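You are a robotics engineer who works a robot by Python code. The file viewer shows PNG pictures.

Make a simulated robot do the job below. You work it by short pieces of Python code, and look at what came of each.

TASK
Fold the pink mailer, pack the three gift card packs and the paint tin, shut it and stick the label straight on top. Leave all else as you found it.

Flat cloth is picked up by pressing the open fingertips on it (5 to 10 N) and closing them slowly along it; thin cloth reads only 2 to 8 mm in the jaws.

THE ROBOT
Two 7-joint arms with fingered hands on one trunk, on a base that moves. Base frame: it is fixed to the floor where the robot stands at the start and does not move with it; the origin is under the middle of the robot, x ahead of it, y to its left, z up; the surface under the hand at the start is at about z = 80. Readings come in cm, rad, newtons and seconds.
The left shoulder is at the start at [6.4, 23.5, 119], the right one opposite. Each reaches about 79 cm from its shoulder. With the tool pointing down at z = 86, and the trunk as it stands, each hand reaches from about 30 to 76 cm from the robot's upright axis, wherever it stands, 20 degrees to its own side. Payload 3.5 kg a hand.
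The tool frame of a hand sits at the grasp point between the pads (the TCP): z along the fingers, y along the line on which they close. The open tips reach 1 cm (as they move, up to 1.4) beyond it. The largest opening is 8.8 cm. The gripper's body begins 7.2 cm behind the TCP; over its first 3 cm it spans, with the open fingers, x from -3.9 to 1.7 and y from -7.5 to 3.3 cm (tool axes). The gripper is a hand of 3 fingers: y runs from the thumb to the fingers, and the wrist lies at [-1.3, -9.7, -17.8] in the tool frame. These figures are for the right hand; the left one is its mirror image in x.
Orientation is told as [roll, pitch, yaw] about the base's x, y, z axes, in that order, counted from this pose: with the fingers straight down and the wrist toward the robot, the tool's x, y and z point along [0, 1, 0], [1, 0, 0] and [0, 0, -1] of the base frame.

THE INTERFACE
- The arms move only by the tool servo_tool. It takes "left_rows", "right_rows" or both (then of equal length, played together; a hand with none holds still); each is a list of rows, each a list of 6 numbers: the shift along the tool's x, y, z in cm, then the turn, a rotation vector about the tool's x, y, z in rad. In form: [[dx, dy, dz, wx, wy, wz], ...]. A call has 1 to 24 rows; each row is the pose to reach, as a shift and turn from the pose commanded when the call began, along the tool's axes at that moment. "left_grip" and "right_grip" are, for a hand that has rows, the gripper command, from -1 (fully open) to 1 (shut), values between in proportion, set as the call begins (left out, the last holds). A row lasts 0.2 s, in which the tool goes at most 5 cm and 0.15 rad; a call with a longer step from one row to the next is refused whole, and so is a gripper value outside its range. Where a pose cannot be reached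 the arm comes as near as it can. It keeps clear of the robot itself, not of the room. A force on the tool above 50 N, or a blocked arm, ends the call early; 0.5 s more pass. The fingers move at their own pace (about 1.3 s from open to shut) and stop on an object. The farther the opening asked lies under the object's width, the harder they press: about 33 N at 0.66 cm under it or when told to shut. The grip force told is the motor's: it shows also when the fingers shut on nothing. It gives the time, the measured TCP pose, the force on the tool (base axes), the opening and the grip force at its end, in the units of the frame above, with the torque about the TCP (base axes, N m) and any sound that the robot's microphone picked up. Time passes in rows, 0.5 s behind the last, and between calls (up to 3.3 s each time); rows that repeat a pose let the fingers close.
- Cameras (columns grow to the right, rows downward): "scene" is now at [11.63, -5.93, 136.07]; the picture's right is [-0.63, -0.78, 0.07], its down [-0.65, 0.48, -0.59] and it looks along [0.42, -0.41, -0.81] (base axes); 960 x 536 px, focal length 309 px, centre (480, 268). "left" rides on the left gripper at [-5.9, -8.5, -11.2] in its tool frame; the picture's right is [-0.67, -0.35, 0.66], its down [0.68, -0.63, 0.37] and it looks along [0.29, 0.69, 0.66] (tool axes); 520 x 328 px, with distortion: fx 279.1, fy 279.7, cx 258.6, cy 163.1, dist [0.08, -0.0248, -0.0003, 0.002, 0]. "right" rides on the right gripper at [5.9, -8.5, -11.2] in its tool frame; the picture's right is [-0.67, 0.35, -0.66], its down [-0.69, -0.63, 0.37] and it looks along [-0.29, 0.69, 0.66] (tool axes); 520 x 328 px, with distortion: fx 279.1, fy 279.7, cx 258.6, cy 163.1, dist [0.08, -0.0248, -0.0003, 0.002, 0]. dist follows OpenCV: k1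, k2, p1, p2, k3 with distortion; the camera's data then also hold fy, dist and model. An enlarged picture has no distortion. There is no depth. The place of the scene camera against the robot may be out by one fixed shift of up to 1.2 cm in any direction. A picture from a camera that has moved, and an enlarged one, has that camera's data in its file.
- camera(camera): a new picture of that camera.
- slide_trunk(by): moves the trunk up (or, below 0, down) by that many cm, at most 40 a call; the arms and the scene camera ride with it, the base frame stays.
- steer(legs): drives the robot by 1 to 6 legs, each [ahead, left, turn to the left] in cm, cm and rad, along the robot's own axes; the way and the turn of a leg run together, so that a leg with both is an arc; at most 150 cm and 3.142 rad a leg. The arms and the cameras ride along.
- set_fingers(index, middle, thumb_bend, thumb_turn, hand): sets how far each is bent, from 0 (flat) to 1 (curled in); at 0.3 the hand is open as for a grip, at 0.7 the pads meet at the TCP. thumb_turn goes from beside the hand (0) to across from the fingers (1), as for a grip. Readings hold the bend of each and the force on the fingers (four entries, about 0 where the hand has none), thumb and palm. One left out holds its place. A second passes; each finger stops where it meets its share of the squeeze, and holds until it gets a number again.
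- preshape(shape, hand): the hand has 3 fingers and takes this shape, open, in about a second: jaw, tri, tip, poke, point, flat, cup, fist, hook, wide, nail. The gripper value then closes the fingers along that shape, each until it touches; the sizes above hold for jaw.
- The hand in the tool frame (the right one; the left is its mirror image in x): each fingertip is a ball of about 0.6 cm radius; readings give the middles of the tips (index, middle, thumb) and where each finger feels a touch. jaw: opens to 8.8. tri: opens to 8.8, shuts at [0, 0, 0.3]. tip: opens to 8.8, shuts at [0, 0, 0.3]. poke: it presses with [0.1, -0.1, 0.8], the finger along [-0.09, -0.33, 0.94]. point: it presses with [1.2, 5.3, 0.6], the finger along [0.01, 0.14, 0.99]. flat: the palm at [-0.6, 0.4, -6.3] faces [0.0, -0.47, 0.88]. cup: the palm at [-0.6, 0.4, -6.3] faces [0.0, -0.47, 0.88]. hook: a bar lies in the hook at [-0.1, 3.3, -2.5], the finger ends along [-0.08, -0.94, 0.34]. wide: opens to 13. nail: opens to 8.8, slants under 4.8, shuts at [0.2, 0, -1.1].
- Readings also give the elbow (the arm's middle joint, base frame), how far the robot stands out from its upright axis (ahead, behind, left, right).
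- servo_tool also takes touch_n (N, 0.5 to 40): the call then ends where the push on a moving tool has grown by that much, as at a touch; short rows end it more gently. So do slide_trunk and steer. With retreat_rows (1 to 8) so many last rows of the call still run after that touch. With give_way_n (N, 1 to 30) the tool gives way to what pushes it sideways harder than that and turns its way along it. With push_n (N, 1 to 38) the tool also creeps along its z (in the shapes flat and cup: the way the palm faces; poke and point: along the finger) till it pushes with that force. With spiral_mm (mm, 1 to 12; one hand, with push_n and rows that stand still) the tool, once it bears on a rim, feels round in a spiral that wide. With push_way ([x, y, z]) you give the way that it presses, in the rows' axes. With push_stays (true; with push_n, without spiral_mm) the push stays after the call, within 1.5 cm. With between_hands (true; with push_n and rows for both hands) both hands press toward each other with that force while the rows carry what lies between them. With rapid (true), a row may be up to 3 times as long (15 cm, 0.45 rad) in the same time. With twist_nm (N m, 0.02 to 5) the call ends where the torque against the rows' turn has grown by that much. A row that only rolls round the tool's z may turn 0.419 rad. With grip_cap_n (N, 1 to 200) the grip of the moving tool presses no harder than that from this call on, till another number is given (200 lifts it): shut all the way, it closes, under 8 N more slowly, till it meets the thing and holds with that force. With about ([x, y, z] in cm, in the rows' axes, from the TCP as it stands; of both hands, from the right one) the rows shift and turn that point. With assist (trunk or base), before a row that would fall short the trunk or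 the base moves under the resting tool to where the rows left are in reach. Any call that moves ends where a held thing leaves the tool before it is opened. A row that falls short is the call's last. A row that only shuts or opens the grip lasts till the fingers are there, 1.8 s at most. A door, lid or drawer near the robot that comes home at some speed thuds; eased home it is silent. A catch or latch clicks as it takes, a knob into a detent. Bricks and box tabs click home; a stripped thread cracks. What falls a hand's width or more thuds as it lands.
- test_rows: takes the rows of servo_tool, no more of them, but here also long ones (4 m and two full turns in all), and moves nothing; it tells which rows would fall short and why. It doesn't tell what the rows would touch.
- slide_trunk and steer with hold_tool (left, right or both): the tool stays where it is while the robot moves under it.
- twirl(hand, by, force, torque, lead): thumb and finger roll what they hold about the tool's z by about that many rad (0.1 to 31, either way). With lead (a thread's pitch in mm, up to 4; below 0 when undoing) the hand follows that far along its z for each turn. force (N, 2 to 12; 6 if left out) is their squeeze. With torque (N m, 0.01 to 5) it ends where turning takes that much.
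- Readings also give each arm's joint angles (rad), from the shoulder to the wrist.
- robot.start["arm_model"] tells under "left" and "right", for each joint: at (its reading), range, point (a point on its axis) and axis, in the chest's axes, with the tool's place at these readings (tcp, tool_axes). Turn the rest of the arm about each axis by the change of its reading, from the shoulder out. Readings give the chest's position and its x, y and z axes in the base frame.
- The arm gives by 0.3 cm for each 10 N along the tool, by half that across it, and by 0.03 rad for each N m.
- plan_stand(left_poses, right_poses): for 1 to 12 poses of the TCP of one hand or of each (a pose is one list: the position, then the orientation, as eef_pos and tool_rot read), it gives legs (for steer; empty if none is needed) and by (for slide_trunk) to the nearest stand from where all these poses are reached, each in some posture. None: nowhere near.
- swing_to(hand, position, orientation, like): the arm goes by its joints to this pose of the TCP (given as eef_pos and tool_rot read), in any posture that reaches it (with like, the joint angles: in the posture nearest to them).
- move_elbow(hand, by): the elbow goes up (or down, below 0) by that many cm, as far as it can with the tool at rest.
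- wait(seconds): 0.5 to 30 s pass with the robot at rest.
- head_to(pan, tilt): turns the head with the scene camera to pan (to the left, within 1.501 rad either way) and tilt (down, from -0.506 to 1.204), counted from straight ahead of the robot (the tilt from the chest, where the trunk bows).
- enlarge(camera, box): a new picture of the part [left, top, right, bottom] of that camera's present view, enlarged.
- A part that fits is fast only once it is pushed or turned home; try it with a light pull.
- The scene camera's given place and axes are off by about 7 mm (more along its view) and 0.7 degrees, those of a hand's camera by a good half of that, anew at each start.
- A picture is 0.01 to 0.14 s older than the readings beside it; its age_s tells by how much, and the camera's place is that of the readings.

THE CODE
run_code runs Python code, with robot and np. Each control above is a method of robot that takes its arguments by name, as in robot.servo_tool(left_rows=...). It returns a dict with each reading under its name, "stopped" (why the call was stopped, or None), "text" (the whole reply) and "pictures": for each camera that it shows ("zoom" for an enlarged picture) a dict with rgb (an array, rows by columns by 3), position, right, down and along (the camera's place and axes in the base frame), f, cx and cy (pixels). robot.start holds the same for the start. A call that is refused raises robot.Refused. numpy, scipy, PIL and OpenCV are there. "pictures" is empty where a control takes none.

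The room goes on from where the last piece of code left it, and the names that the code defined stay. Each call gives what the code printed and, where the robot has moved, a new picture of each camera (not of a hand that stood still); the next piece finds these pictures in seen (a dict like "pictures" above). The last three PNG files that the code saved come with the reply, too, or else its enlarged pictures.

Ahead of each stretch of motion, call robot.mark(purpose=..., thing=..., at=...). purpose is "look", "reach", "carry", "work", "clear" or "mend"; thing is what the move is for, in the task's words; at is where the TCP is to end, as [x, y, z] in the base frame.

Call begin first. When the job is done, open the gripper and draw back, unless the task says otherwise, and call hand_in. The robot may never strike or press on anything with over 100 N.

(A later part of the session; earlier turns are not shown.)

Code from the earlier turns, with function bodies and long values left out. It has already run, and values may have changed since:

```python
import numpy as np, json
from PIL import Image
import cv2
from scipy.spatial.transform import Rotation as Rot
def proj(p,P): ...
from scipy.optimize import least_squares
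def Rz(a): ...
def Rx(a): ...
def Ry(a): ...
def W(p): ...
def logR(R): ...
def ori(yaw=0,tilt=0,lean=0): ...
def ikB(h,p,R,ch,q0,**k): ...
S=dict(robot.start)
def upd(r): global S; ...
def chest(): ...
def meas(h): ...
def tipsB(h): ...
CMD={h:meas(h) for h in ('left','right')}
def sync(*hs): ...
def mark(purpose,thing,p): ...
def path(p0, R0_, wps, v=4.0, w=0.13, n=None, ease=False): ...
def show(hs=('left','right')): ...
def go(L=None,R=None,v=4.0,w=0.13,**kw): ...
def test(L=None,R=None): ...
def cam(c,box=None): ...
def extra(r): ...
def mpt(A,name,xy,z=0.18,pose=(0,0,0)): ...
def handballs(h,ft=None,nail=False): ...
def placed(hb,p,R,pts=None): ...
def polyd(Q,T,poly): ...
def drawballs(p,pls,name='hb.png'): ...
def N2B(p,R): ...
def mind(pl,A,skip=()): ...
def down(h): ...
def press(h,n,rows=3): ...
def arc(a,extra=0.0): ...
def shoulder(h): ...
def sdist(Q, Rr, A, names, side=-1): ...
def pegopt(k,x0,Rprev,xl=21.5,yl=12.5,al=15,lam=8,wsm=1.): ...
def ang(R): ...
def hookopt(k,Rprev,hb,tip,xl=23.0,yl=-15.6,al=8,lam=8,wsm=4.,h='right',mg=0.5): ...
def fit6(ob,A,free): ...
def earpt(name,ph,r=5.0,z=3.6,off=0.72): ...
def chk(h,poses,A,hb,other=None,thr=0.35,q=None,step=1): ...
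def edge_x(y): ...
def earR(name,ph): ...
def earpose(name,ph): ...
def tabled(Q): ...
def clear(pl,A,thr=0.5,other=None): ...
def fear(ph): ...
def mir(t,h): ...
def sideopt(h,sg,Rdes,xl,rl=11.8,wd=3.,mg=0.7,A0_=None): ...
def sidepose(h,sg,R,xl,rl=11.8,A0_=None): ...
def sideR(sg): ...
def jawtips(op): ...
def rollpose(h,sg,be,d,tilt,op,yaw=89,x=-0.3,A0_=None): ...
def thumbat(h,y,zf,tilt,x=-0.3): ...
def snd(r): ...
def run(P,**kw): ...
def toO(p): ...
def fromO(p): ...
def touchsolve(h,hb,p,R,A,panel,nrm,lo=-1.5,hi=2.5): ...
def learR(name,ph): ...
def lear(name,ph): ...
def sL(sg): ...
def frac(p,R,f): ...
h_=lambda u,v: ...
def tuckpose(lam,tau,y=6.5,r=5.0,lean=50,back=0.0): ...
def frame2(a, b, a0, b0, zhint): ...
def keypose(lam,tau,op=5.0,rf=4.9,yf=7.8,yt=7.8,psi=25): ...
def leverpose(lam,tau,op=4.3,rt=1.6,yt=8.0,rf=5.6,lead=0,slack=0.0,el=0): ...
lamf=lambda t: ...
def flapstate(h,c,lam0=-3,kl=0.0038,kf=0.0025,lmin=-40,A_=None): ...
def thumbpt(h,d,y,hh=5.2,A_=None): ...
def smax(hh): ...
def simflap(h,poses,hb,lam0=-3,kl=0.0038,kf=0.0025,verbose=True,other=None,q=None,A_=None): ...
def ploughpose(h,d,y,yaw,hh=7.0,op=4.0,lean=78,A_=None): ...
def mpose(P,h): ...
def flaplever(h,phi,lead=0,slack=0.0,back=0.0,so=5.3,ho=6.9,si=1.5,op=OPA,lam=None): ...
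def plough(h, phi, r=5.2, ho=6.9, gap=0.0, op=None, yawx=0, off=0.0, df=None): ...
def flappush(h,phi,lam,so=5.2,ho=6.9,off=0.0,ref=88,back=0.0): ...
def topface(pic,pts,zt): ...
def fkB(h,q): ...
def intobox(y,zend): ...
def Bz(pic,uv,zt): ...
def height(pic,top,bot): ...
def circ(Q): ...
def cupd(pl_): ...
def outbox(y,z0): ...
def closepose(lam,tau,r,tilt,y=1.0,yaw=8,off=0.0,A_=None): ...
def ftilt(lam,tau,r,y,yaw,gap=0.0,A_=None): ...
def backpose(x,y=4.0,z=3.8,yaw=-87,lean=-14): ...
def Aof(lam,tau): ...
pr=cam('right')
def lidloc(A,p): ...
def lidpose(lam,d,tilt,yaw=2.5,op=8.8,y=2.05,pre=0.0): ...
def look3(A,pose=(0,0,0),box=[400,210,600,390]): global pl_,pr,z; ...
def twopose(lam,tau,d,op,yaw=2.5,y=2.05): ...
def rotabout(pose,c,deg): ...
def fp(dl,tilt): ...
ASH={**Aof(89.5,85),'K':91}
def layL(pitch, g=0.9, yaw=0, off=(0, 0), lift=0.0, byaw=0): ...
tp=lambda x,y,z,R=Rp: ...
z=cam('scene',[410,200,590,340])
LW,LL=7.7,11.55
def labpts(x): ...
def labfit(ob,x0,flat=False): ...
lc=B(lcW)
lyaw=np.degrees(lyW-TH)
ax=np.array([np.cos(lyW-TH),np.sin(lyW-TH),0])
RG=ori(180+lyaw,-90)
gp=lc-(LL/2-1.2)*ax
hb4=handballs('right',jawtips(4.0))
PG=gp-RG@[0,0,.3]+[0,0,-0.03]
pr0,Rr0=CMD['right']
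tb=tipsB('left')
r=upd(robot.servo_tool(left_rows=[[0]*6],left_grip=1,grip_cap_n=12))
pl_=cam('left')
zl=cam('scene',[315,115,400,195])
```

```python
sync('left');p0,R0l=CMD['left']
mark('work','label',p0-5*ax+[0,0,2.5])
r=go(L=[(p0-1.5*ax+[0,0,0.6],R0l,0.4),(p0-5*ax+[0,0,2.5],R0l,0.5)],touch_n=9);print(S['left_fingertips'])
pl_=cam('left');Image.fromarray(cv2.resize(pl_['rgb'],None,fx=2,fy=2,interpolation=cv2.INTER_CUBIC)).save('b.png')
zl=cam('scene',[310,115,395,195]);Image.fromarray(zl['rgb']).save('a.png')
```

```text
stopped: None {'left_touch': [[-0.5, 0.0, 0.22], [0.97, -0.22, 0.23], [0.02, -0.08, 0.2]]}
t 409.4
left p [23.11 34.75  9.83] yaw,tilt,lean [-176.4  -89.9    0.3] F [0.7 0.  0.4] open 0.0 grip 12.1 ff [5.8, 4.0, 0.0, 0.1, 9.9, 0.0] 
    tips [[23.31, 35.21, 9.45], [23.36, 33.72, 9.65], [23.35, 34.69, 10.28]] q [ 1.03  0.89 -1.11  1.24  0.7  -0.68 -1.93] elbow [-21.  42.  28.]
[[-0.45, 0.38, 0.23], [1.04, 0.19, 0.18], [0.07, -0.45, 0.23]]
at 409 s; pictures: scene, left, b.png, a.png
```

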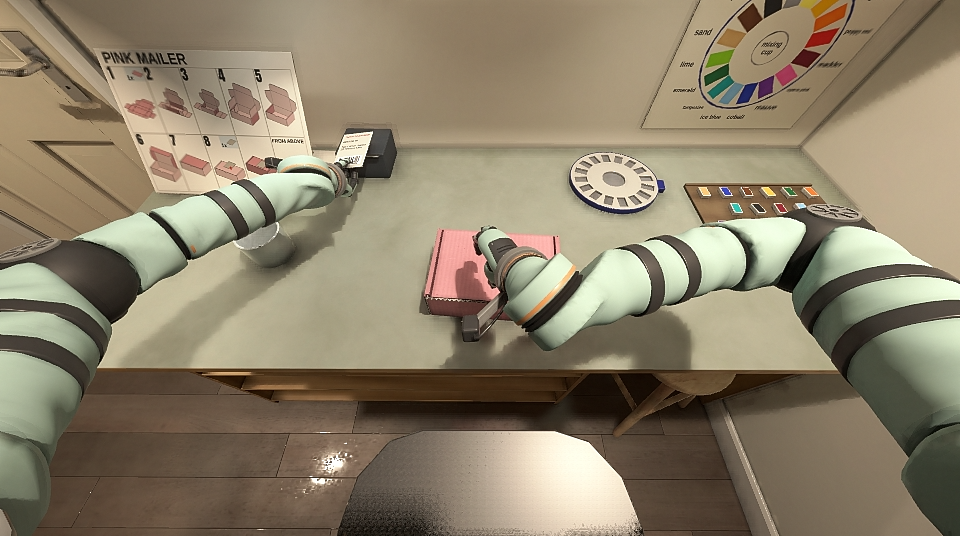

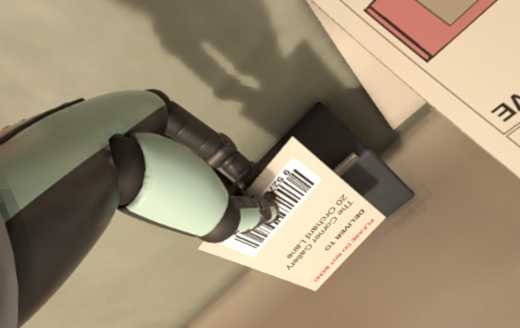

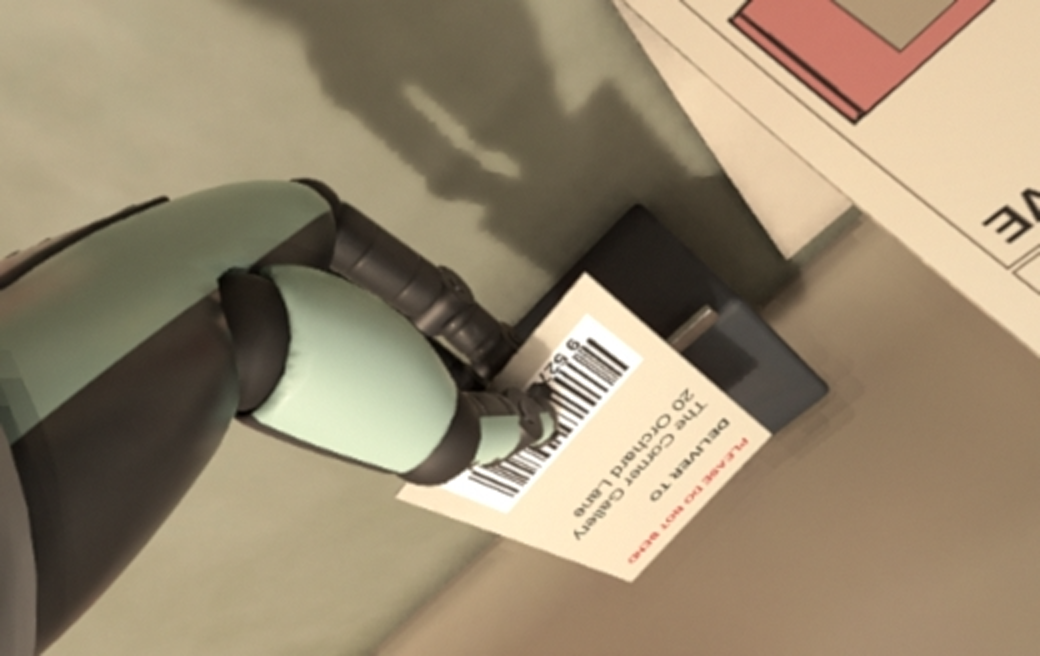

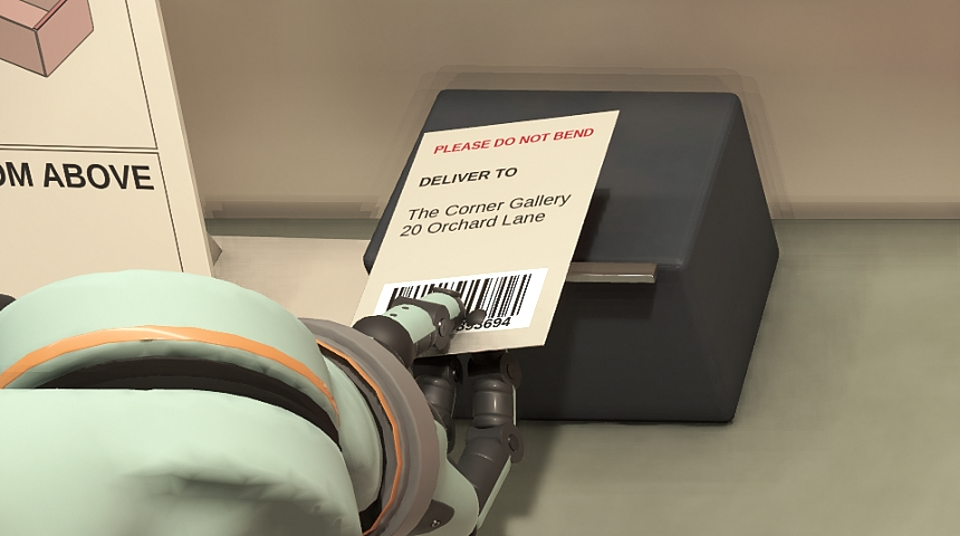

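```python
cL3={'FL':h_(585,271),'BL':h_(771,434),'BR':h_(631,582),'FR':h_(395,497)}
cS3={'FR':(544,345),'BR':(620,110),'BL':(425,133)}
x0=np.r_[lc-5*ax+[0,0,2.5],np.radians(lyaw),0,0]
xa=labfit([(pl_,cL3,1)],x0);xb=labfit([(pl_,cL3,1),(zl,cS3,.3)],x0)
def inhand(x):
    p,R=meas('left');Q=Rz(x[3])@Ry(x[4])@Rx(x[5]);return R.T@(x[:3]-p),R.T@Q
for x in (xa,xb):
    c,Q=inhand(x);print(c.round(2),Q.round(3).tolist(),[(Q.T@(np.array(t)-c)).round(2) for t in S['left_fingertips']])
```

```text
label [27.71 34.81  9.95] [ 1.2 -5.9 -9.9] res [ 0.1  0.1 -0.1 -0.1  0.2  0.1 -0.2 -0.1]
label [27.71 34.83 10.  ] [  1.3  -6.1 -10. ] res [0.4 0.3 0.7 0.3 1.  0.9 0.2 0.4 0.3 1.6 0.2 1.4 0.5 2.1]
[ 0.23 -0.12  4.59] [[0.043, -0.985, -0.17], [-0.104, 0.165, -0.981], [0.994, 0.059, -0.095]] [array([-4.42,  0.49,  0.04]), array([-4.38, -1.01, -0.03]), array([-4.31, -0.16,  0.76])]
[ 0.21 -0.17  4.6 ] [[0.041, -0.984, -0.172], [-0.107, 0.167, -0.98], [0.993, 0.059, -0.099]] [array([-4.43,  0.49,  0.01]), array([-4.39, -1.02, -0.06]), array([-4.32, -0.17,  0.73])]
at 409 s; pictures: none, as the robot has not moved
```

```python
cH,QH=inhand(xb);cH=cH+QH@[0,0,0.36]
ZT=7.55
def lay(pitch,lift=0.0,dx=0,dy=0,yaw=0,roll=0):
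    Q=Rz(np.radians(yaw))@Ry(np.radians(pitch))@Rx(np.radians(roll));far=np.array([LL/2+dx,-2.0+dy,ZT+lift]);c=far-Q@[LL/2,0,0]
    R=Q@QH.T;return (c-R@cH,R)
hbL=handballs('left')
for pt in (12,14,16,18): p,R=lay(pt);print(pt,p.round(2),ang(R),clear(placed(hbL,p,R),ASH,0.8))
RP=ori(90,0,15);wR=np.array([7.0,-9,14.0])
qt,e,pts=ikB('right',wR,RP,chest(),np.array([1.2,.7,-1.1,1.3,2.4,-1.4,-.3]),it=40);print(qt.round(2),e,pts[3].round(0))
q0=np.array(S['right_joint angles'])
for f in np.linspace(0,1,9):
    p,R,pts=fkB('right',q0+f*(qt-q0));print(p.round(1),ang(R),clear(placed(hb4,p,R,pts),ASH,1.5))
pL,RL=lay(16,lift=1.5)
sync('left');p0,R0l=CMD['left'];sl=lambda f:R0l@Rot.from_rotvec(f*logR(R0l.T@RL)).as_matrix()
WL=[(np.array([15,31,13.5]),sl(.15)),(np.array([2,14,15.5]),sl(.6)),(pL+[-0.3,3,1.5],RL),(pL,RL)]
PL=path(p0,R0l,WL,3.0,.1);q=chk('left',PL,ASH,hbL,other=placed(hb4,wR,RP),step=3);test(L=PL)
```

```text
12 [-4.38 -2.03  9.67] [-180.  -72.  -10.] [('F', 'i0', 0.3), ('F', 'i1', 0.3), ('F', 'm0', -0.7), ('F', 'm1', -0.7), ('lid', 'i1', 0.8), ('lid', 'm0', -0.1), ('lid', 'm1', -0.1), ('lid', 'm2', 0.3), ('tuck', 'i1', 0.8), ('tuck', 'm0', -0.1), ('tuck', 'm1', -0.1)]
14 [-4.3  -2.03 10.02] [180. -70. -10.] [('F', 'm0', -0.2), ('F', 'm1', -0.2), ('lid', 'm0', 0.3), ('lid', 'm1', 0.3), ('lid', 'm2', 0.7), ('tuck', 'm0', 0.3), ('tuck', 'm1', 0.3)]
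16 [-4.2  -2.03 10.37] [180. -68. -10.] [('F', 'm0', 0.3), ('F', 'm1', 0.3), ('lid', 'm0', 0.7), ('lid', 'm1', 0.7), ('tuck', 'm0', 0.7), ('tuck', 'm1', 0.7)]
18 [-4.1  -2.03 10.72] [179. -66. -10.] [('F', 'm0', 0.7), ('F', 'm1', 0.7)]
[ 1.26  0.78 -1.05  1.21  2.46 -1.54 -0.41] 2.5549718333317287e-14 [-10. -36.  32.]
[-5.5  1.8 14.5] [22. 18. -0.] []
[-3.3 -1.1 11.3] [ 28.   5. -12.] []
[-1.9 -4.   9.2] [ 38.  -9. -17.] [('lid', 'i1', 1.5), ('lid', 'i2', 0.4), ('lid', 'm2', 0.8), ('lid', 't2', 1.5)]
[-0.9 -6.3  8.2] [ 48. -22. -15.] [('lid', 'i0', 1.4), ('lid', 'i1', -0.3), ('lid', 'i2', -0.7), ('lid', 'm1', -0.4), ('lid', 'm2', -0.6), ('lid', 't2', 0.9)]
[-0.1 -8.   8. ] [ 58. -30.  -8.] [('lid', 'i0', 0.7), ('lid', 'i1', -0.6), ('lid', 'i2', -0.6), ('lid', 'm0', 0.5), ('lid', 'm1', -0.7), ('lid', 'm2', -0.4), ('lid', 't2', 1.1), ('IR', 't2', 1.3), ('DR', 't2', 1.2)]
[ 0.8 -8.9  8.5] [ 66. -31.   2.] [('lid', 'i0', 1.3), ('lid', 'i1', -0.4), ('lid', 'i2', -0.7), ('lid', 'm0', 0.7), ('lid', 'm1', -0.6), ('lid', 'm2', -0.6), ('IR', 't2', 1.4)]
[ 2.2 -9.2  9.7] [ 74. -26.  11.] [('lid', 'i1', 1.2), ('lid', 'i2', 0.4), ('lid', 'm1', 0.4), ('lid', 'm2', 0.1)]
[ 4.2 -9.1 11.5] [ 82. -14.  16.] []
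[ 7. -9. 14.] [90.  0. 15.] []
0 [20.7 33.6 10.9] [-176.  -89.   -0.] [ 1.    0.94 -1.09  1.39  0.7  -0.81 -1.85] 0.0 []
3 [13.8 29.5 13.7] [-177.  -86.   -2.] [ 0.96  1.06 -1.06  1.8   0.78 -1.16 -1.64] 0.0 []
6 [ 8.6 22.6 14.5] [-177.  -82.   -4.] [ 0.99  0.98 -1.08  2.02  0.9  -1.55 -1.42] 0.0 []
9 [ 3.3 15.7 15.3] [-178.  -78.   -6.] [ 1.05  0.82 -1.12  2.16  1.11 -1.96 -1.14] 0.0 []
12 [-0.9  8.2 14.6] [-179.  -73.   -8.] [ 1.13  0.57 -1.2   2.13  1.38 -2.32 -0.82] 0.0 []
15 [-4.5  0.5 13.2] [180. -68. -10.] [ 1.25  0.31 -1.31  1.98  1.61 -2.49 -0.56] 0.0 []
left hand would fall short: row 14, 15, 16, 17 (row 14: the arm would meet the other arm; short by 2.0 cm and 0.017 rad; the last pose is in reach with the trunk moved by 10.0 cm; with assist the robot looks for a place from which the rows are in reach)
left fingertips at the last pose, as now bent (base frame): [[36.9, -38.4, 91.3], [36.5, -39.8, 91.2], [37.0, -39.0, 92.0]]
at 409 s; pictures: scene
```

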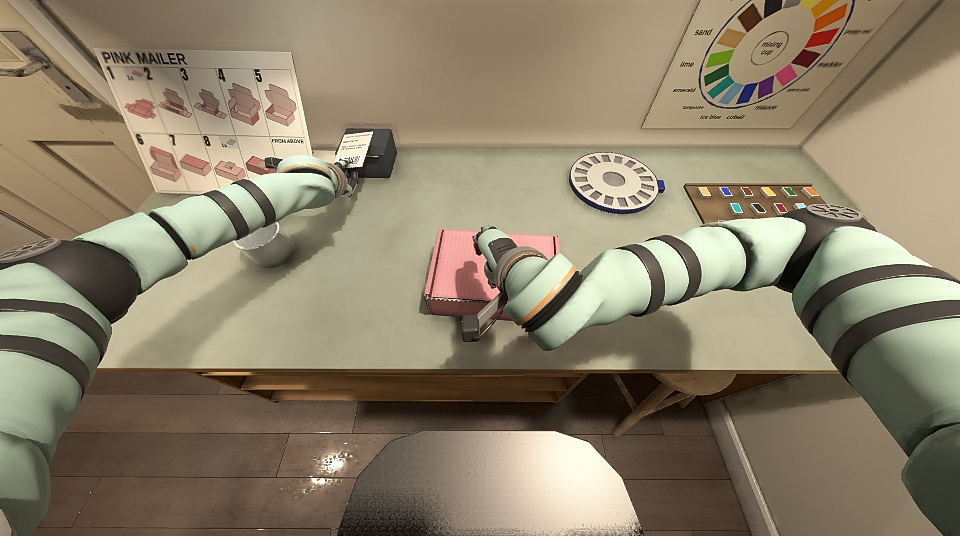

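```python
sync('right')
WR=[(np.array([-3,-2,14.3]),ori(32,2,-4)),(np.array([1,-6,14.0]),ori(58,-14,2)),(np.array([5,-9,14]),ori(80,-8,13)),(wR,RP)]
PR=path(*CMD['right'],WR,3,.13);print(len(PR),len(PL))
q=chk('right',PR,ASH,hb4,thr=1.0,step=2)
PL=path(p0,R0l,WL,3.0,.1,n=22);PR=PR+[PR[-1]]*(len(PL)-len(PR))
test(L=PL,R=PR)
```

```text
12 17
0 [-4.4  0.3 14.3] [26. 12. -2.] [ 1.26  0.73 -1.34  2.28  0.93 -1.77  2.01] 0.0 []
2 [-2.7 -2.3 14.3] [34.  1. -4.] [ 1.34  0.84 -1.32  2.18  1.17 -1.51  1.64] 0.0 []
4 [-0.8 -4.2 14.1] [46. -7. -2.] [ 1.37  0.92 -1.3   2.04  1.41 -1.28  1.14] 0.0 []
6 [ 1. -6. 14.] [ 58. -14.   2.] [ 1.4   0.92 -1.31  1.84  1.75 -1.24  0.65] 0.0 []
8 [ 3.4 -7.8 14. ] [ 71. -11.   9.] [ 1.33  0.91 -1.22  1.63  2.06 -1.25  0.14] 0.0 []
10 [ 5.7 -9.  14. ] [84. -5. 14.] [ 1.29  0.84 -1.13  1.36  2.36 -1.43 -0.26] 0.0 []
every row is in reach
left fingertips at the last pose, as now bent (base frame): [[36.9, -38.4, 91.3], [36.5, -39.8, 91.2], [37.0, -39.0, 92.0]]
right fingertips at the last pose, as now bent (base frame): [[45.8, -46.3, 94.0], [47.0, -46.7, 93.6], [44.7, -51.5, 93.9]]
at 409 s; pictures: scene
```

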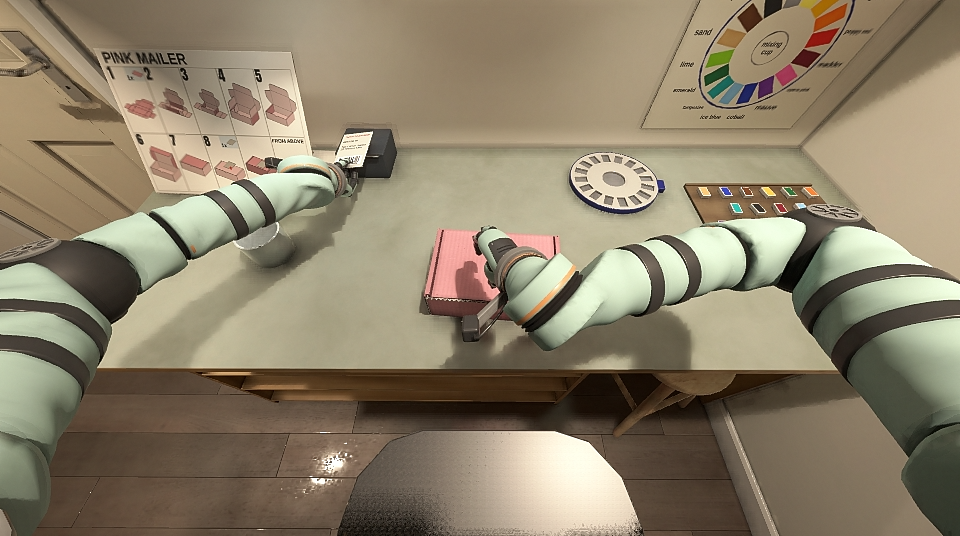

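```python
mark('carry','label',lay(16)[0])
r=run({'left':PL,'right':PR});print(S['left_fingertips'])
def look4(box=[420,205,580,325]):
    global pr,z,pl_
    pr=cam('right');z=cam('scene',box);pl_=cam('left')
    for p,n in ((pr,'a.png'),(pl_,'b.png'),(z,'c.png')): Image.fromarray(cv2.resize(p['rgb'],None,fx=2,fy=2,interpolation=cv2.INTER_CUBIC)).save(n)
look4()
```

```text
stopped: None {'left_touch': [[-0.51, -0.03, 0.22], [0.77, -0.02, 0.1], [0.04, -0.09, 0.17]]}
t 415.0
left p [-4.26 -1.98 11.7 ] yaw,tilt,lean [179.1 -68.1 -10.5] F [-0.1  0.2  0.3] open 0.0 grip 12.0 ff [4.6, 4.8, 0.0, 0.0, 9.4, 0.1] 
    tips [[-4.08, -1.39, 11.29], [-4.09, -2.78, 11.25], [-3.88, -2.11, 12.01]] q [ 1.29  0.25 -1.37  1.91  1.55 -2.4  -0.58] elbow [-14.  23.  27.]
right p [ 7.16 -9.07 14.09] yaw,tilt,lean [89.6  0.2 15.4] F [-0.  -0.3 -0.4] open 4.04 grip 0.1 ff [0.0, 0.1, 0.0, 0.0, 0.1, 0.0] 
    tips [[6.65, -6.45, 13.94], [7.98, -6.51, 13.51], [7.02, -11.79, 13.87]] q [ 1.24  0.77 -1.01  1.24  2.44 -1.56 -0.37] elbow [-10. -36.  32.]
[[-0.51, 0.41, 0.35], [0.87, 0.21, 0.28], [0.07, -0.45, 0.23]]
at 415 s; pictures: scene, right, left, a.png, b.png, c.png
```

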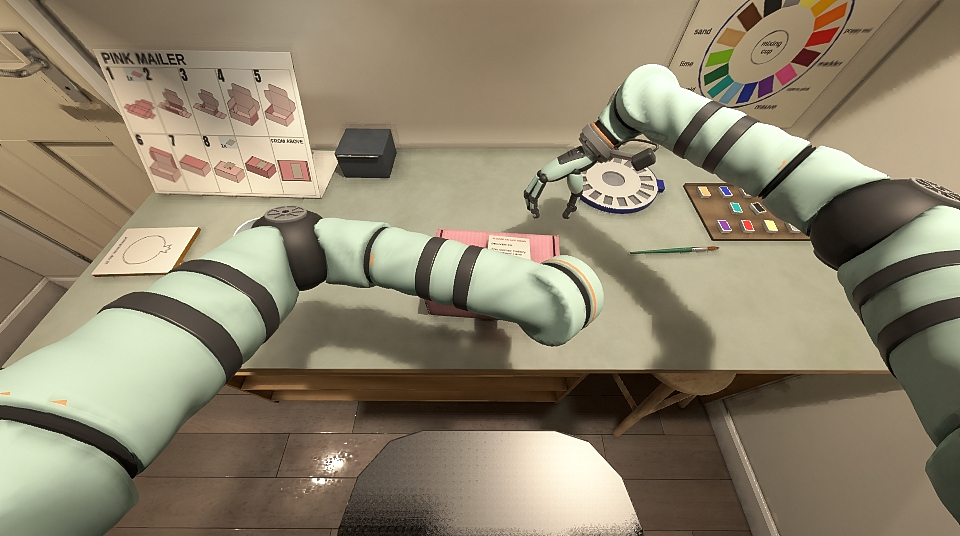

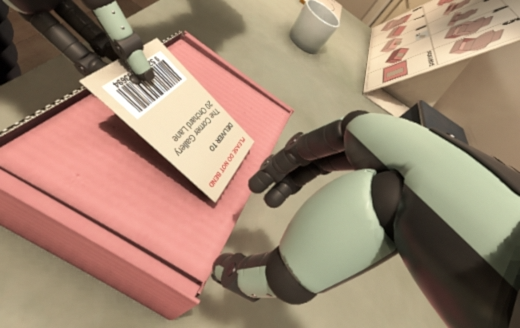

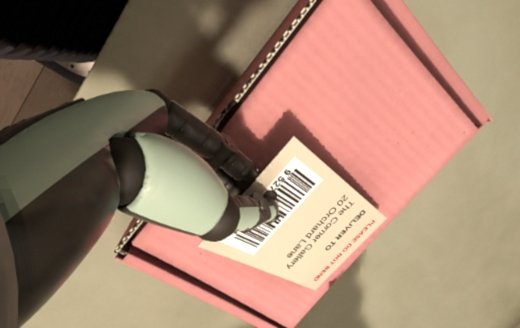

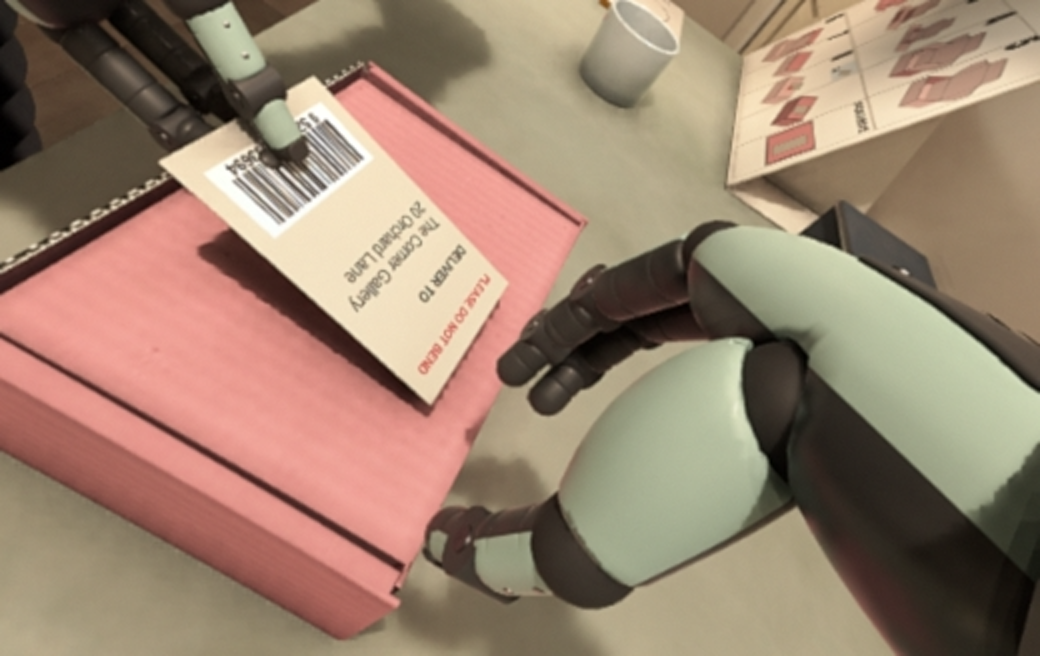

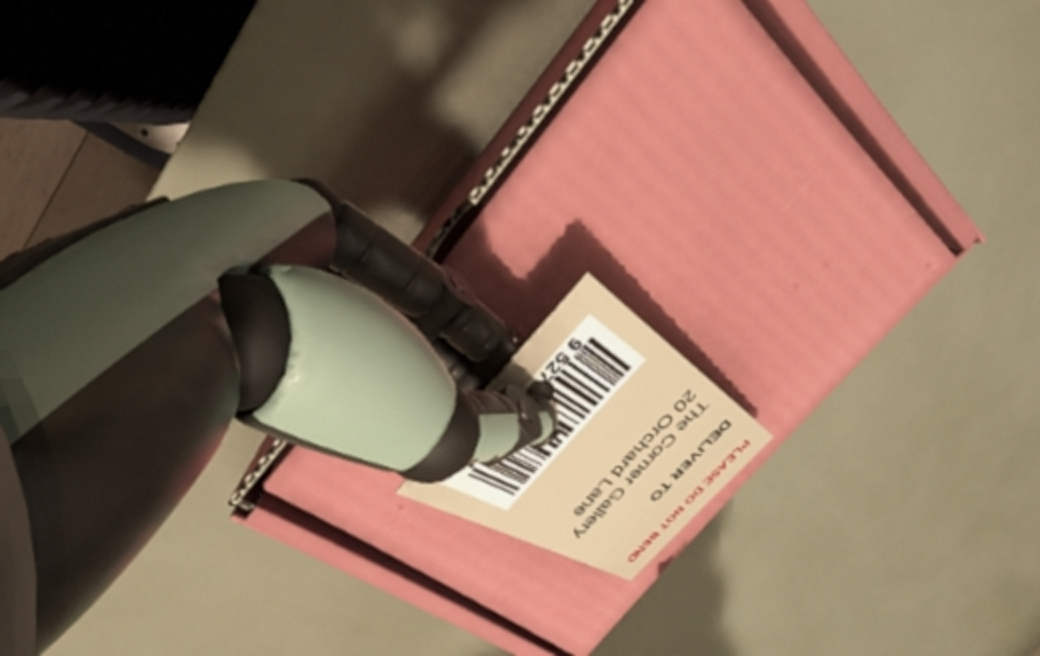

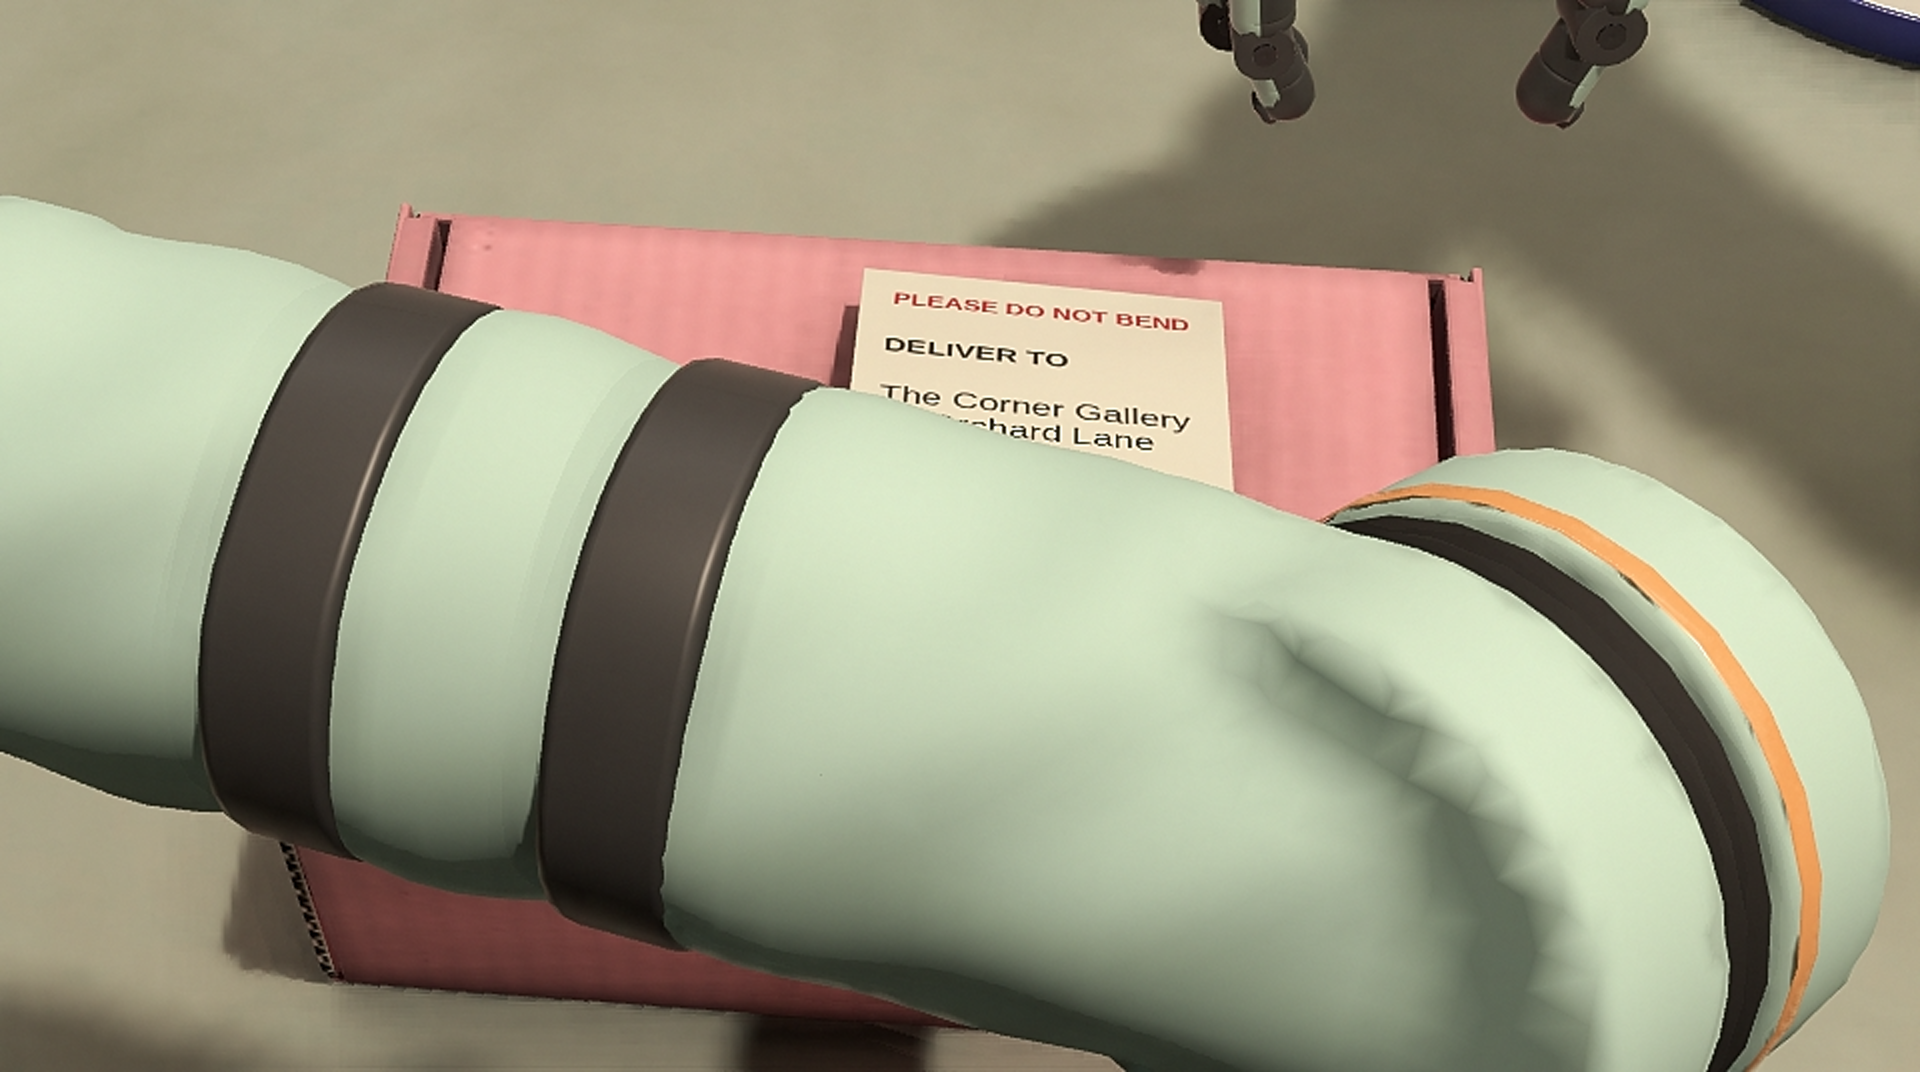

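```python
def bundle(obs,x0,size=False):
    # obs: (pic, weight, label px, lid px); each camera may be off a little
    LP={'BL':(15.1,10.8),'BR':(15.1,-10.8),'FL':(30.1,10.8),'FR':(30.1,-10.8)}
    def rs(v):
        P=labpts(v[:6]);c=v[:3];P={k:c+(p-c)*(1+v[6]) for k,p in P.items()};o=[v[6:7]/(0.02 if size else 1e-4)]
        for i,(p,w,cl,cb) in enumerate(obs):
            d=v[7+6*i:13+6*i];Rm=Rot.from_rotvec(d[3:]).as_matrix();pc={**p,'position':p['position']+d[:3],**{k:Rm@p[k] for k in ('right','down','along')}}
            o+=[d[:3]/0.25,d[3:]/0.008]
            o+=[(proj(pc,W(P[k]))[0]-uv)*w for k,uv in cl.items()]
            o+=[(proj(pc,W(mpt(ASH,'lid',LP[k],z=0.02)))[0]-uv)*w for k,uv in cb.items()]
        return np.concatenate(o)
    s=least_squares(rs,np.r_[x0,0,np.zeros(6*len(obs))],x_scale='jac');x=s.x
    print('label',x[:3].round(2),np.degrees(x[3:6]).round(1),'scale',x[6].round(3),'rms',np.sqrt(np.mean(s.fun**2)).round(2),[x[7+6*i:10+6*i].round(2).tolist() for i in range(len(obs))])
    print({k:v.round(2).tolist() for k,v in labpts(x[:6]).items()});return x[:6]
obs=[(pr,1.4,{'FR':h_(158,162),'FL':h_(313,76),'BL':h_(509,284),'BR':h_(430,405)},{'BL':h_(579,226),'BR':h_(404,571),'FL':h_(360,80)}),
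     (pl_,1.4,{'FL':h_(587,272),'BL':h_(773,436),'BR':h_(631,581),'FR':h_(396,494)},{'BL':h_(956,259),'FR':h_(262,489)}),
     (z,0.8,{'BL':h_(864,268),'BR':h_(1221,302)},{'BL':h_(452,218),'BR':h_(1428,276)})]
x0=np.r_[0.2,-2,10.6,0,np.radians(16),0]
xa=bundle(obs,x0);xb=bundle(obs,x0,True)
print([mpt(ASH,'lid',(x,0),z=0.0).round(2) for x in (15.1,30.1)])
c,Q=inhand(xb);print(c.round(2),[(Q.T@(np.array(t)-c)).round(2) for t in S['left_fingertips']])
```

```text
label [ 0.02 -2.15 10.52] [-0.7 15.9  1.2] scale -0.0 rms 0.8 [[0.01, 0.05, 0.28], [0.06, -0.11, 0.44], [0.06, 0.08, 0.05]]
{'FL': [-5.46, 1.77, 12.18], 'FR': [-5.6, -5.93, 12.03], 'BL': [5.65, 1.63, 9.02], 'BR': [5.51, -6.07, 8.87]}
label [-0.02 -2.19 10.61] [-0.6 15.7  1.4] scale -0.016 rms 0.57 [[-0.02, 0.13, 0.24], [0.1, -0.27, 0.43], [0.07, 0.03, 0.01]]
{'FL': [-5.51, 1.72, 12.26], 'FR': [-5.64, -5.98, 12.08], 'BL': [5.61, 1.6, 9.13], 'BR': [5.48, -6.1, 8.95]}
[array([7.57, 0.  , 7.6 ]), array([-7.43,  0.  ,  7.18])]
[ 0.34 -0.61  4.33] [array([-4.11,  0.75, -0.46]), array([-4.09, -0.65, -0.47]), array([-4.1 ,  0.04,  0.31])]
at 415 s; pictures: none, as the robot has not moved
```

```python
xm=(xa+xb)/2;cH,QH=inhand(xm);LL=11.45;LW=7.63
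pT,RT=lay(15.8,lift=0.0,dx=0.03)
pm,Rm=meas('left');print(pT,pm,ang(RT),clear(placed(handballs('left'),pT,RT),ASH,0.8))
ftR=np.array(S['right_fingertips'])
def rpose(x,z,lean=17,y=-2.0):
    def rs(v):
        R=ori(v[0],v[1],lean);d=R@(ftR[1]-ftR[2]);return [d[0],d[2]]
    v=least_squares(rs,[90,0]).x;R=ori(v[0],v[1],lean);return (np.array([x,y,z])-R@(ftR[1]+ftR[2])/2,R)
pR,RR=rpose(4.75,9.5);print(pR,ang(RR),(pR+ftR@RR.T).round(2))
CMD['left']=(pm,Rm) if False else CMD['left']
dL=CMD['left'][0]-pm;print('cmd-meas',dL)
mark('carry','label',pT)
r=go(L=[(pT+[0,0,.5],RT,0.4),(pT,RT,0.15)],R=[(pR+[0,-1.0,1.5],RR,1.5),(pR,RR,0.8)],touch_n=3);print(S['left_fingertips'])
look4()
```

```text
[-4.022 -1.858 10.241] [-4.264 -1.979 11.7  ] [-180.  -68.   -9.] [('F', 'm0', 0.3), ('F', 'm1', 0.3), ('lid', 'm0', 0.6), ('lid', 'm1', 0.6), ('tuck', 'm0', 0.6), ('tuck', 'm1', 0.6)]
[ 4.423 -2.012  9.913] [101.   5.  17.] [[ 3.45  0.49  9.97]
 [ 4.75  0.69  9.5 ]
 [ 4.75 -4.69  9.5 ]]
cmd-meas [ 0.042 -0.039  0.121]
stopped: None {'left_touch': [[-0.51, 0.1, 0.24], [0.87, -0.21, 0.15], [0.05, -0.06, 0.23]]}
t 418.9
left p [-4.14 -1.64 10.1 ] yaw,tilt,lean [179.8 -68.1  -9.5] F [ 0.2 -0.3  0.2] open 0.0 grip 11.9 ff [5.4, 4.2, 0.1, 0.0, 9.8, 0.0] 
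    tips [[-3.97, -1.21, 9.73], [-4.06, -2.52, 9.62], [-3.76, -1.76, 10.42]] q [ 1.25  0.25 -1.38  1.89  1.48 -2.35 -0.62] elbow [-14.  23.  25.]
right p [ 4.4  -1.92  9.99] yaw,tilt,lean [100.9   4.5  17.1] F [-0.2 -0.4 -0.6] open 4.04 grip 0.0 ff [0.0, 0.1, 0.1, 0.0, 0.0, 0.0] 
    tips [[3.43, 0.58, 10.04], [4.73, 0.78, 9.57], [4.72, -4.6, 9.58]] q [ 1.22  0.55 -1.02  1.09  2.44 -1.59 -0.5 ] elbow [-10. -30.  29.]
[[-0.36, 0.34, 0.32], [0.95, 0.27, 0.2], [0.07, -0.45, 0.23]]
at 419 s; pictures: scene, right, left, a.png, b.png, c.png
```

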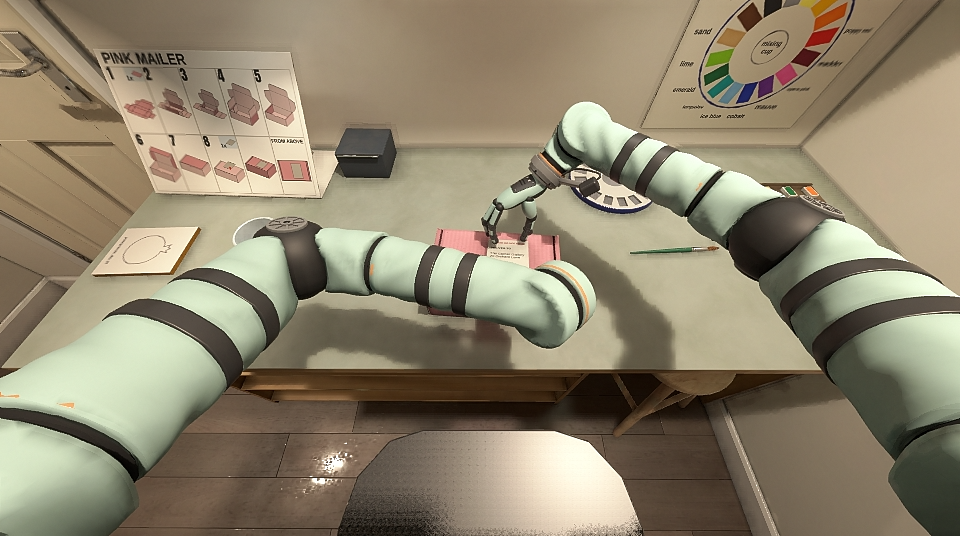

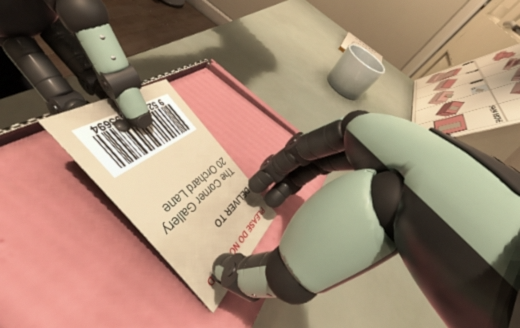

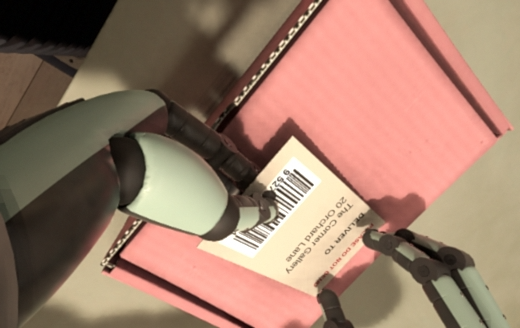

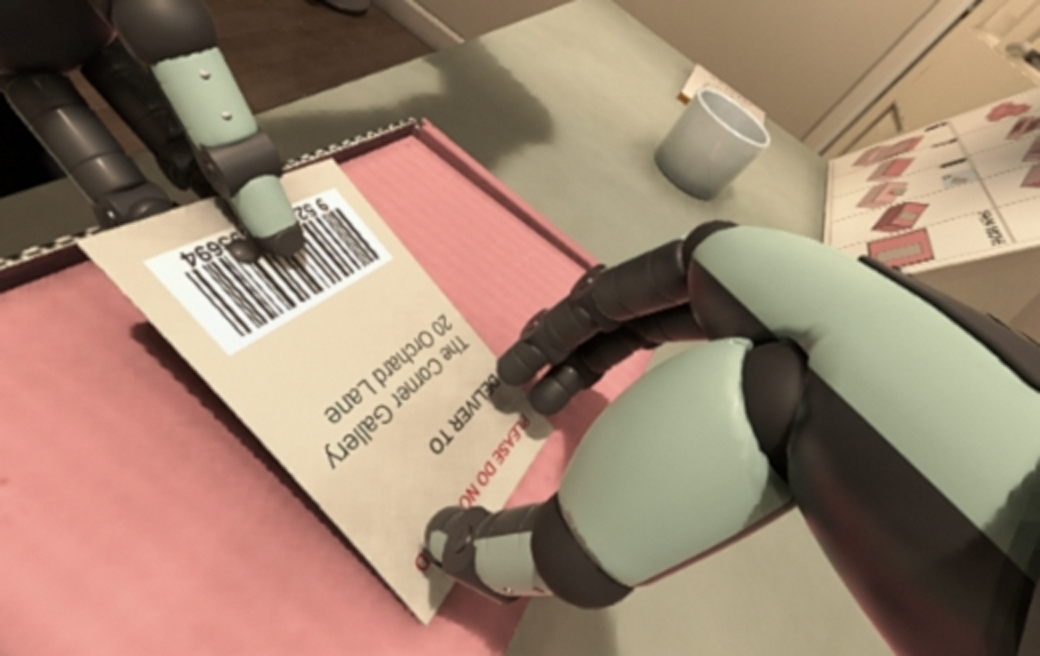

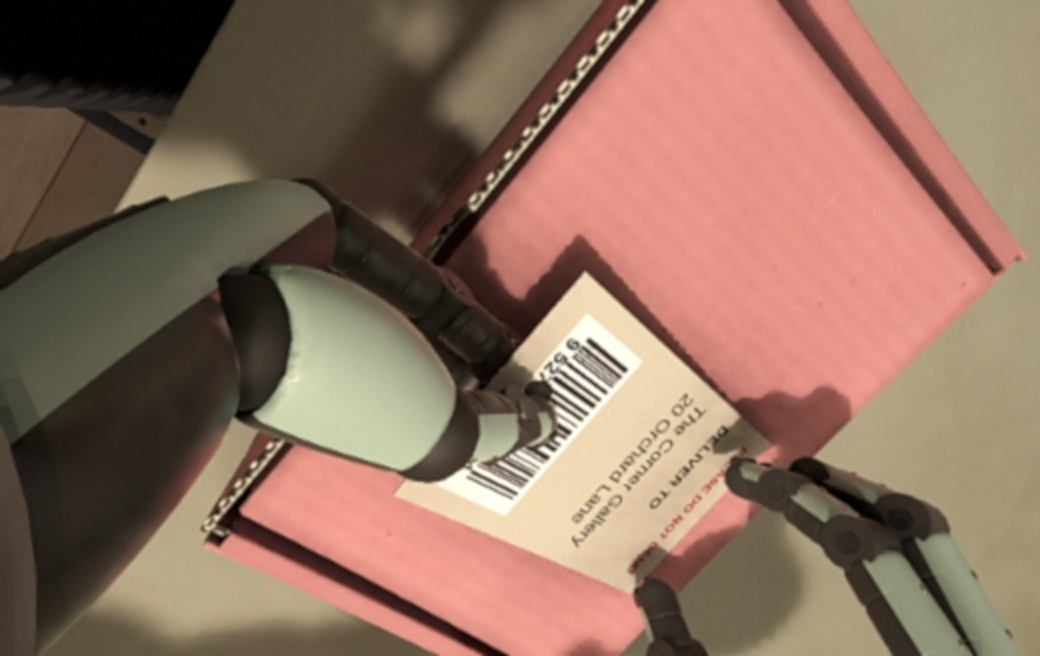

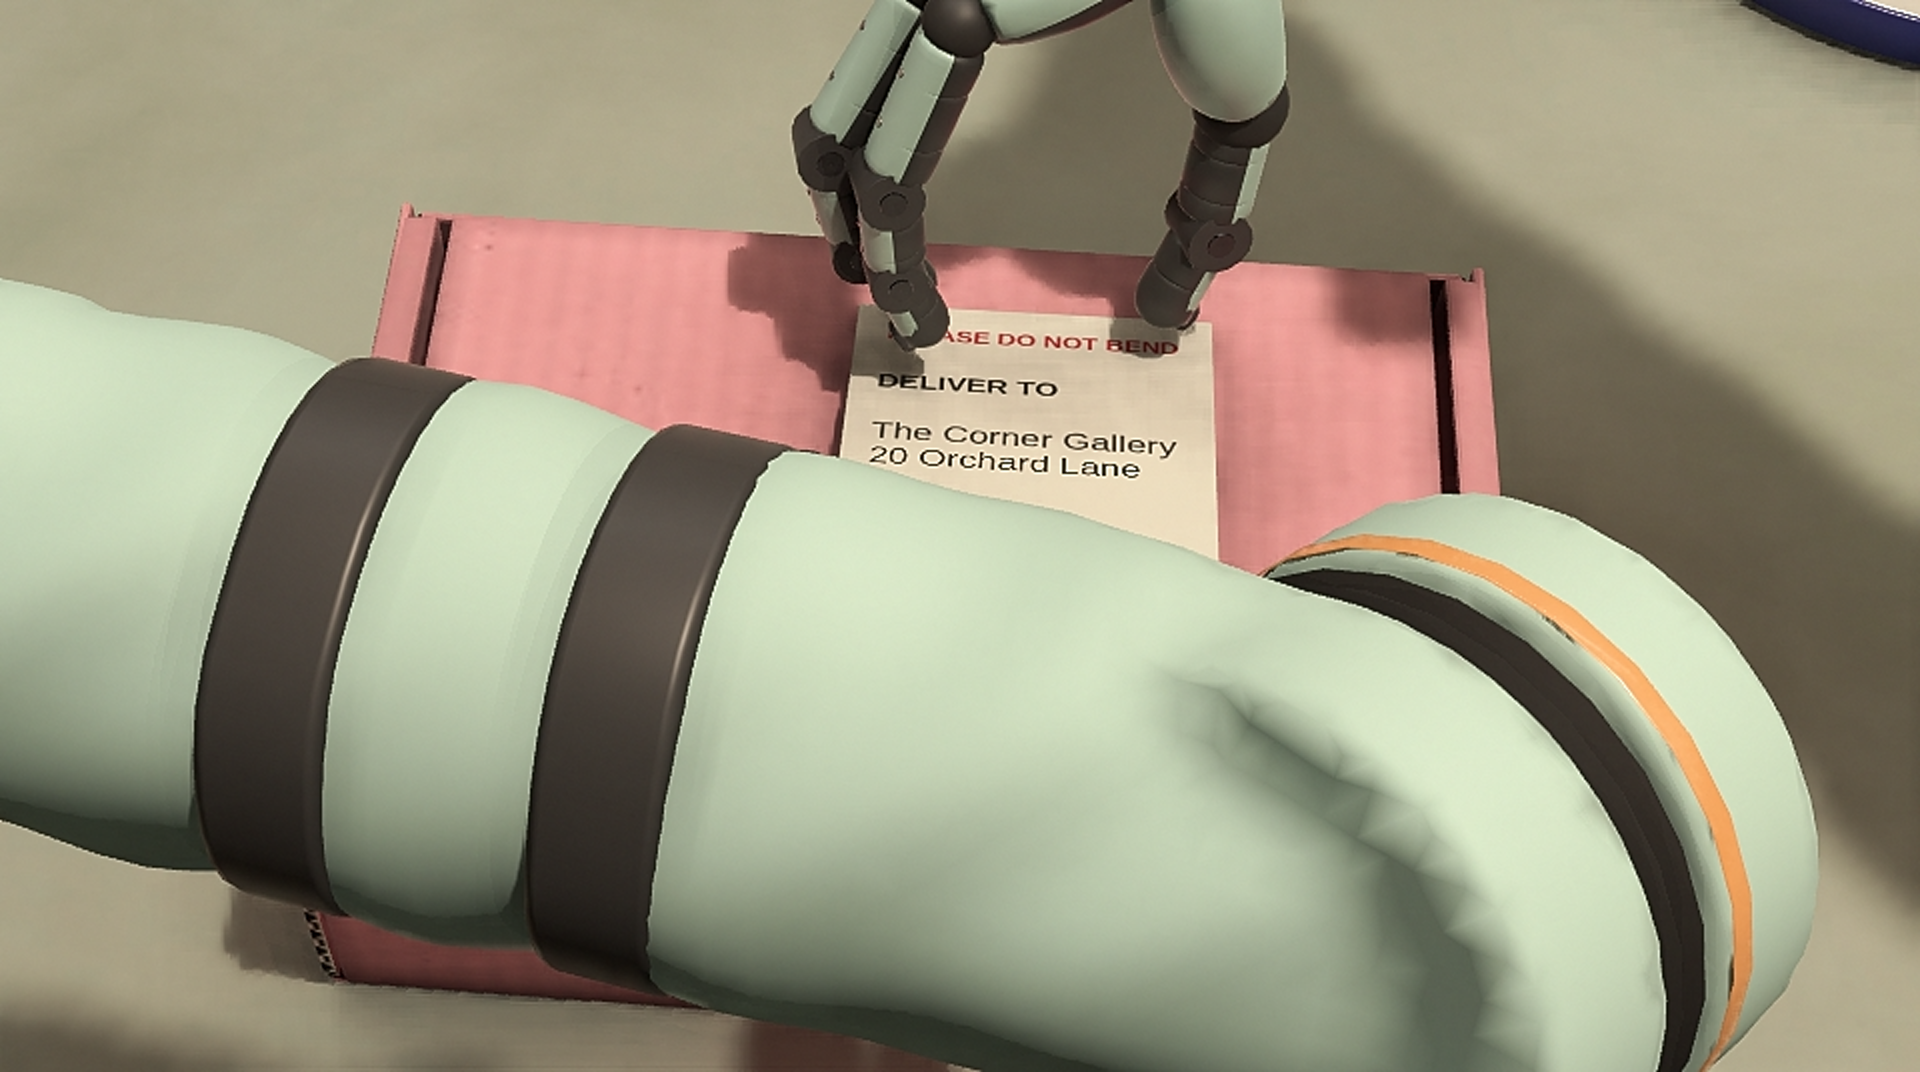

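```python
obs=[(pr,1.2,{'FR':h_(76,239),'FL':h_(334,159),'BR':h_(426,625)},{'FL':h_(410,137)}),
     (pl_,1.4,{'FL':h_(585,271),'BL':h_(771,442),'BR':h_(631,592),'FR':h_(393,496)},{'BL':h_(996,276),'FR':h_(238,512)}),
     (z,0.8,{'BL':h_(859,306),'BR':h_(1211,323)},{'BL':h_(452,219),'BR':h_(1429,277)})]
xb=bundle(obs,np.r_[0.2,-2,9.1,0,np.radians(16),0],True)
a,b=Bz(z,(859,306),7.58),Bz(z,(1211,323),7.58);c,d=Bz(z,(452,219),7.6),Bz(z,(1429,277),7.6)
print(a.round(2),b.round(2),np.degrees(np.arctan2((b-a)[0],(a-b)[1])),c.round(2),d.round(2),np.degrees(np.arctan2((d-c)[0],(c-d)[1])))
```

```text
label [ 0.24 -2.05  9.17] [-1.2 14.7 -2. ] scale -0.004 rms 0.48 [[-0.25, -0.13, 0.22], [0.04, -0.31, 0.34], [0.07, 0.0, -0.02]]
{'FL': [-5.26, 1.87, 10.49], 'FR': [-5.34, -5.75, 10.75], 'BL': [5.82, 1.65, 7.59], 'BR': [5.73, -5.98, 7.85]}
[5.64 1.62 7.58] [ 5.74 -6.    7.58] 0.7452828727563504 [ 7.43 10.82  7.6 ] [  7.37 -10.77   7.6 ] -0.15139436633417158
at 419 s; pictures: none, as the robot has not moved
```

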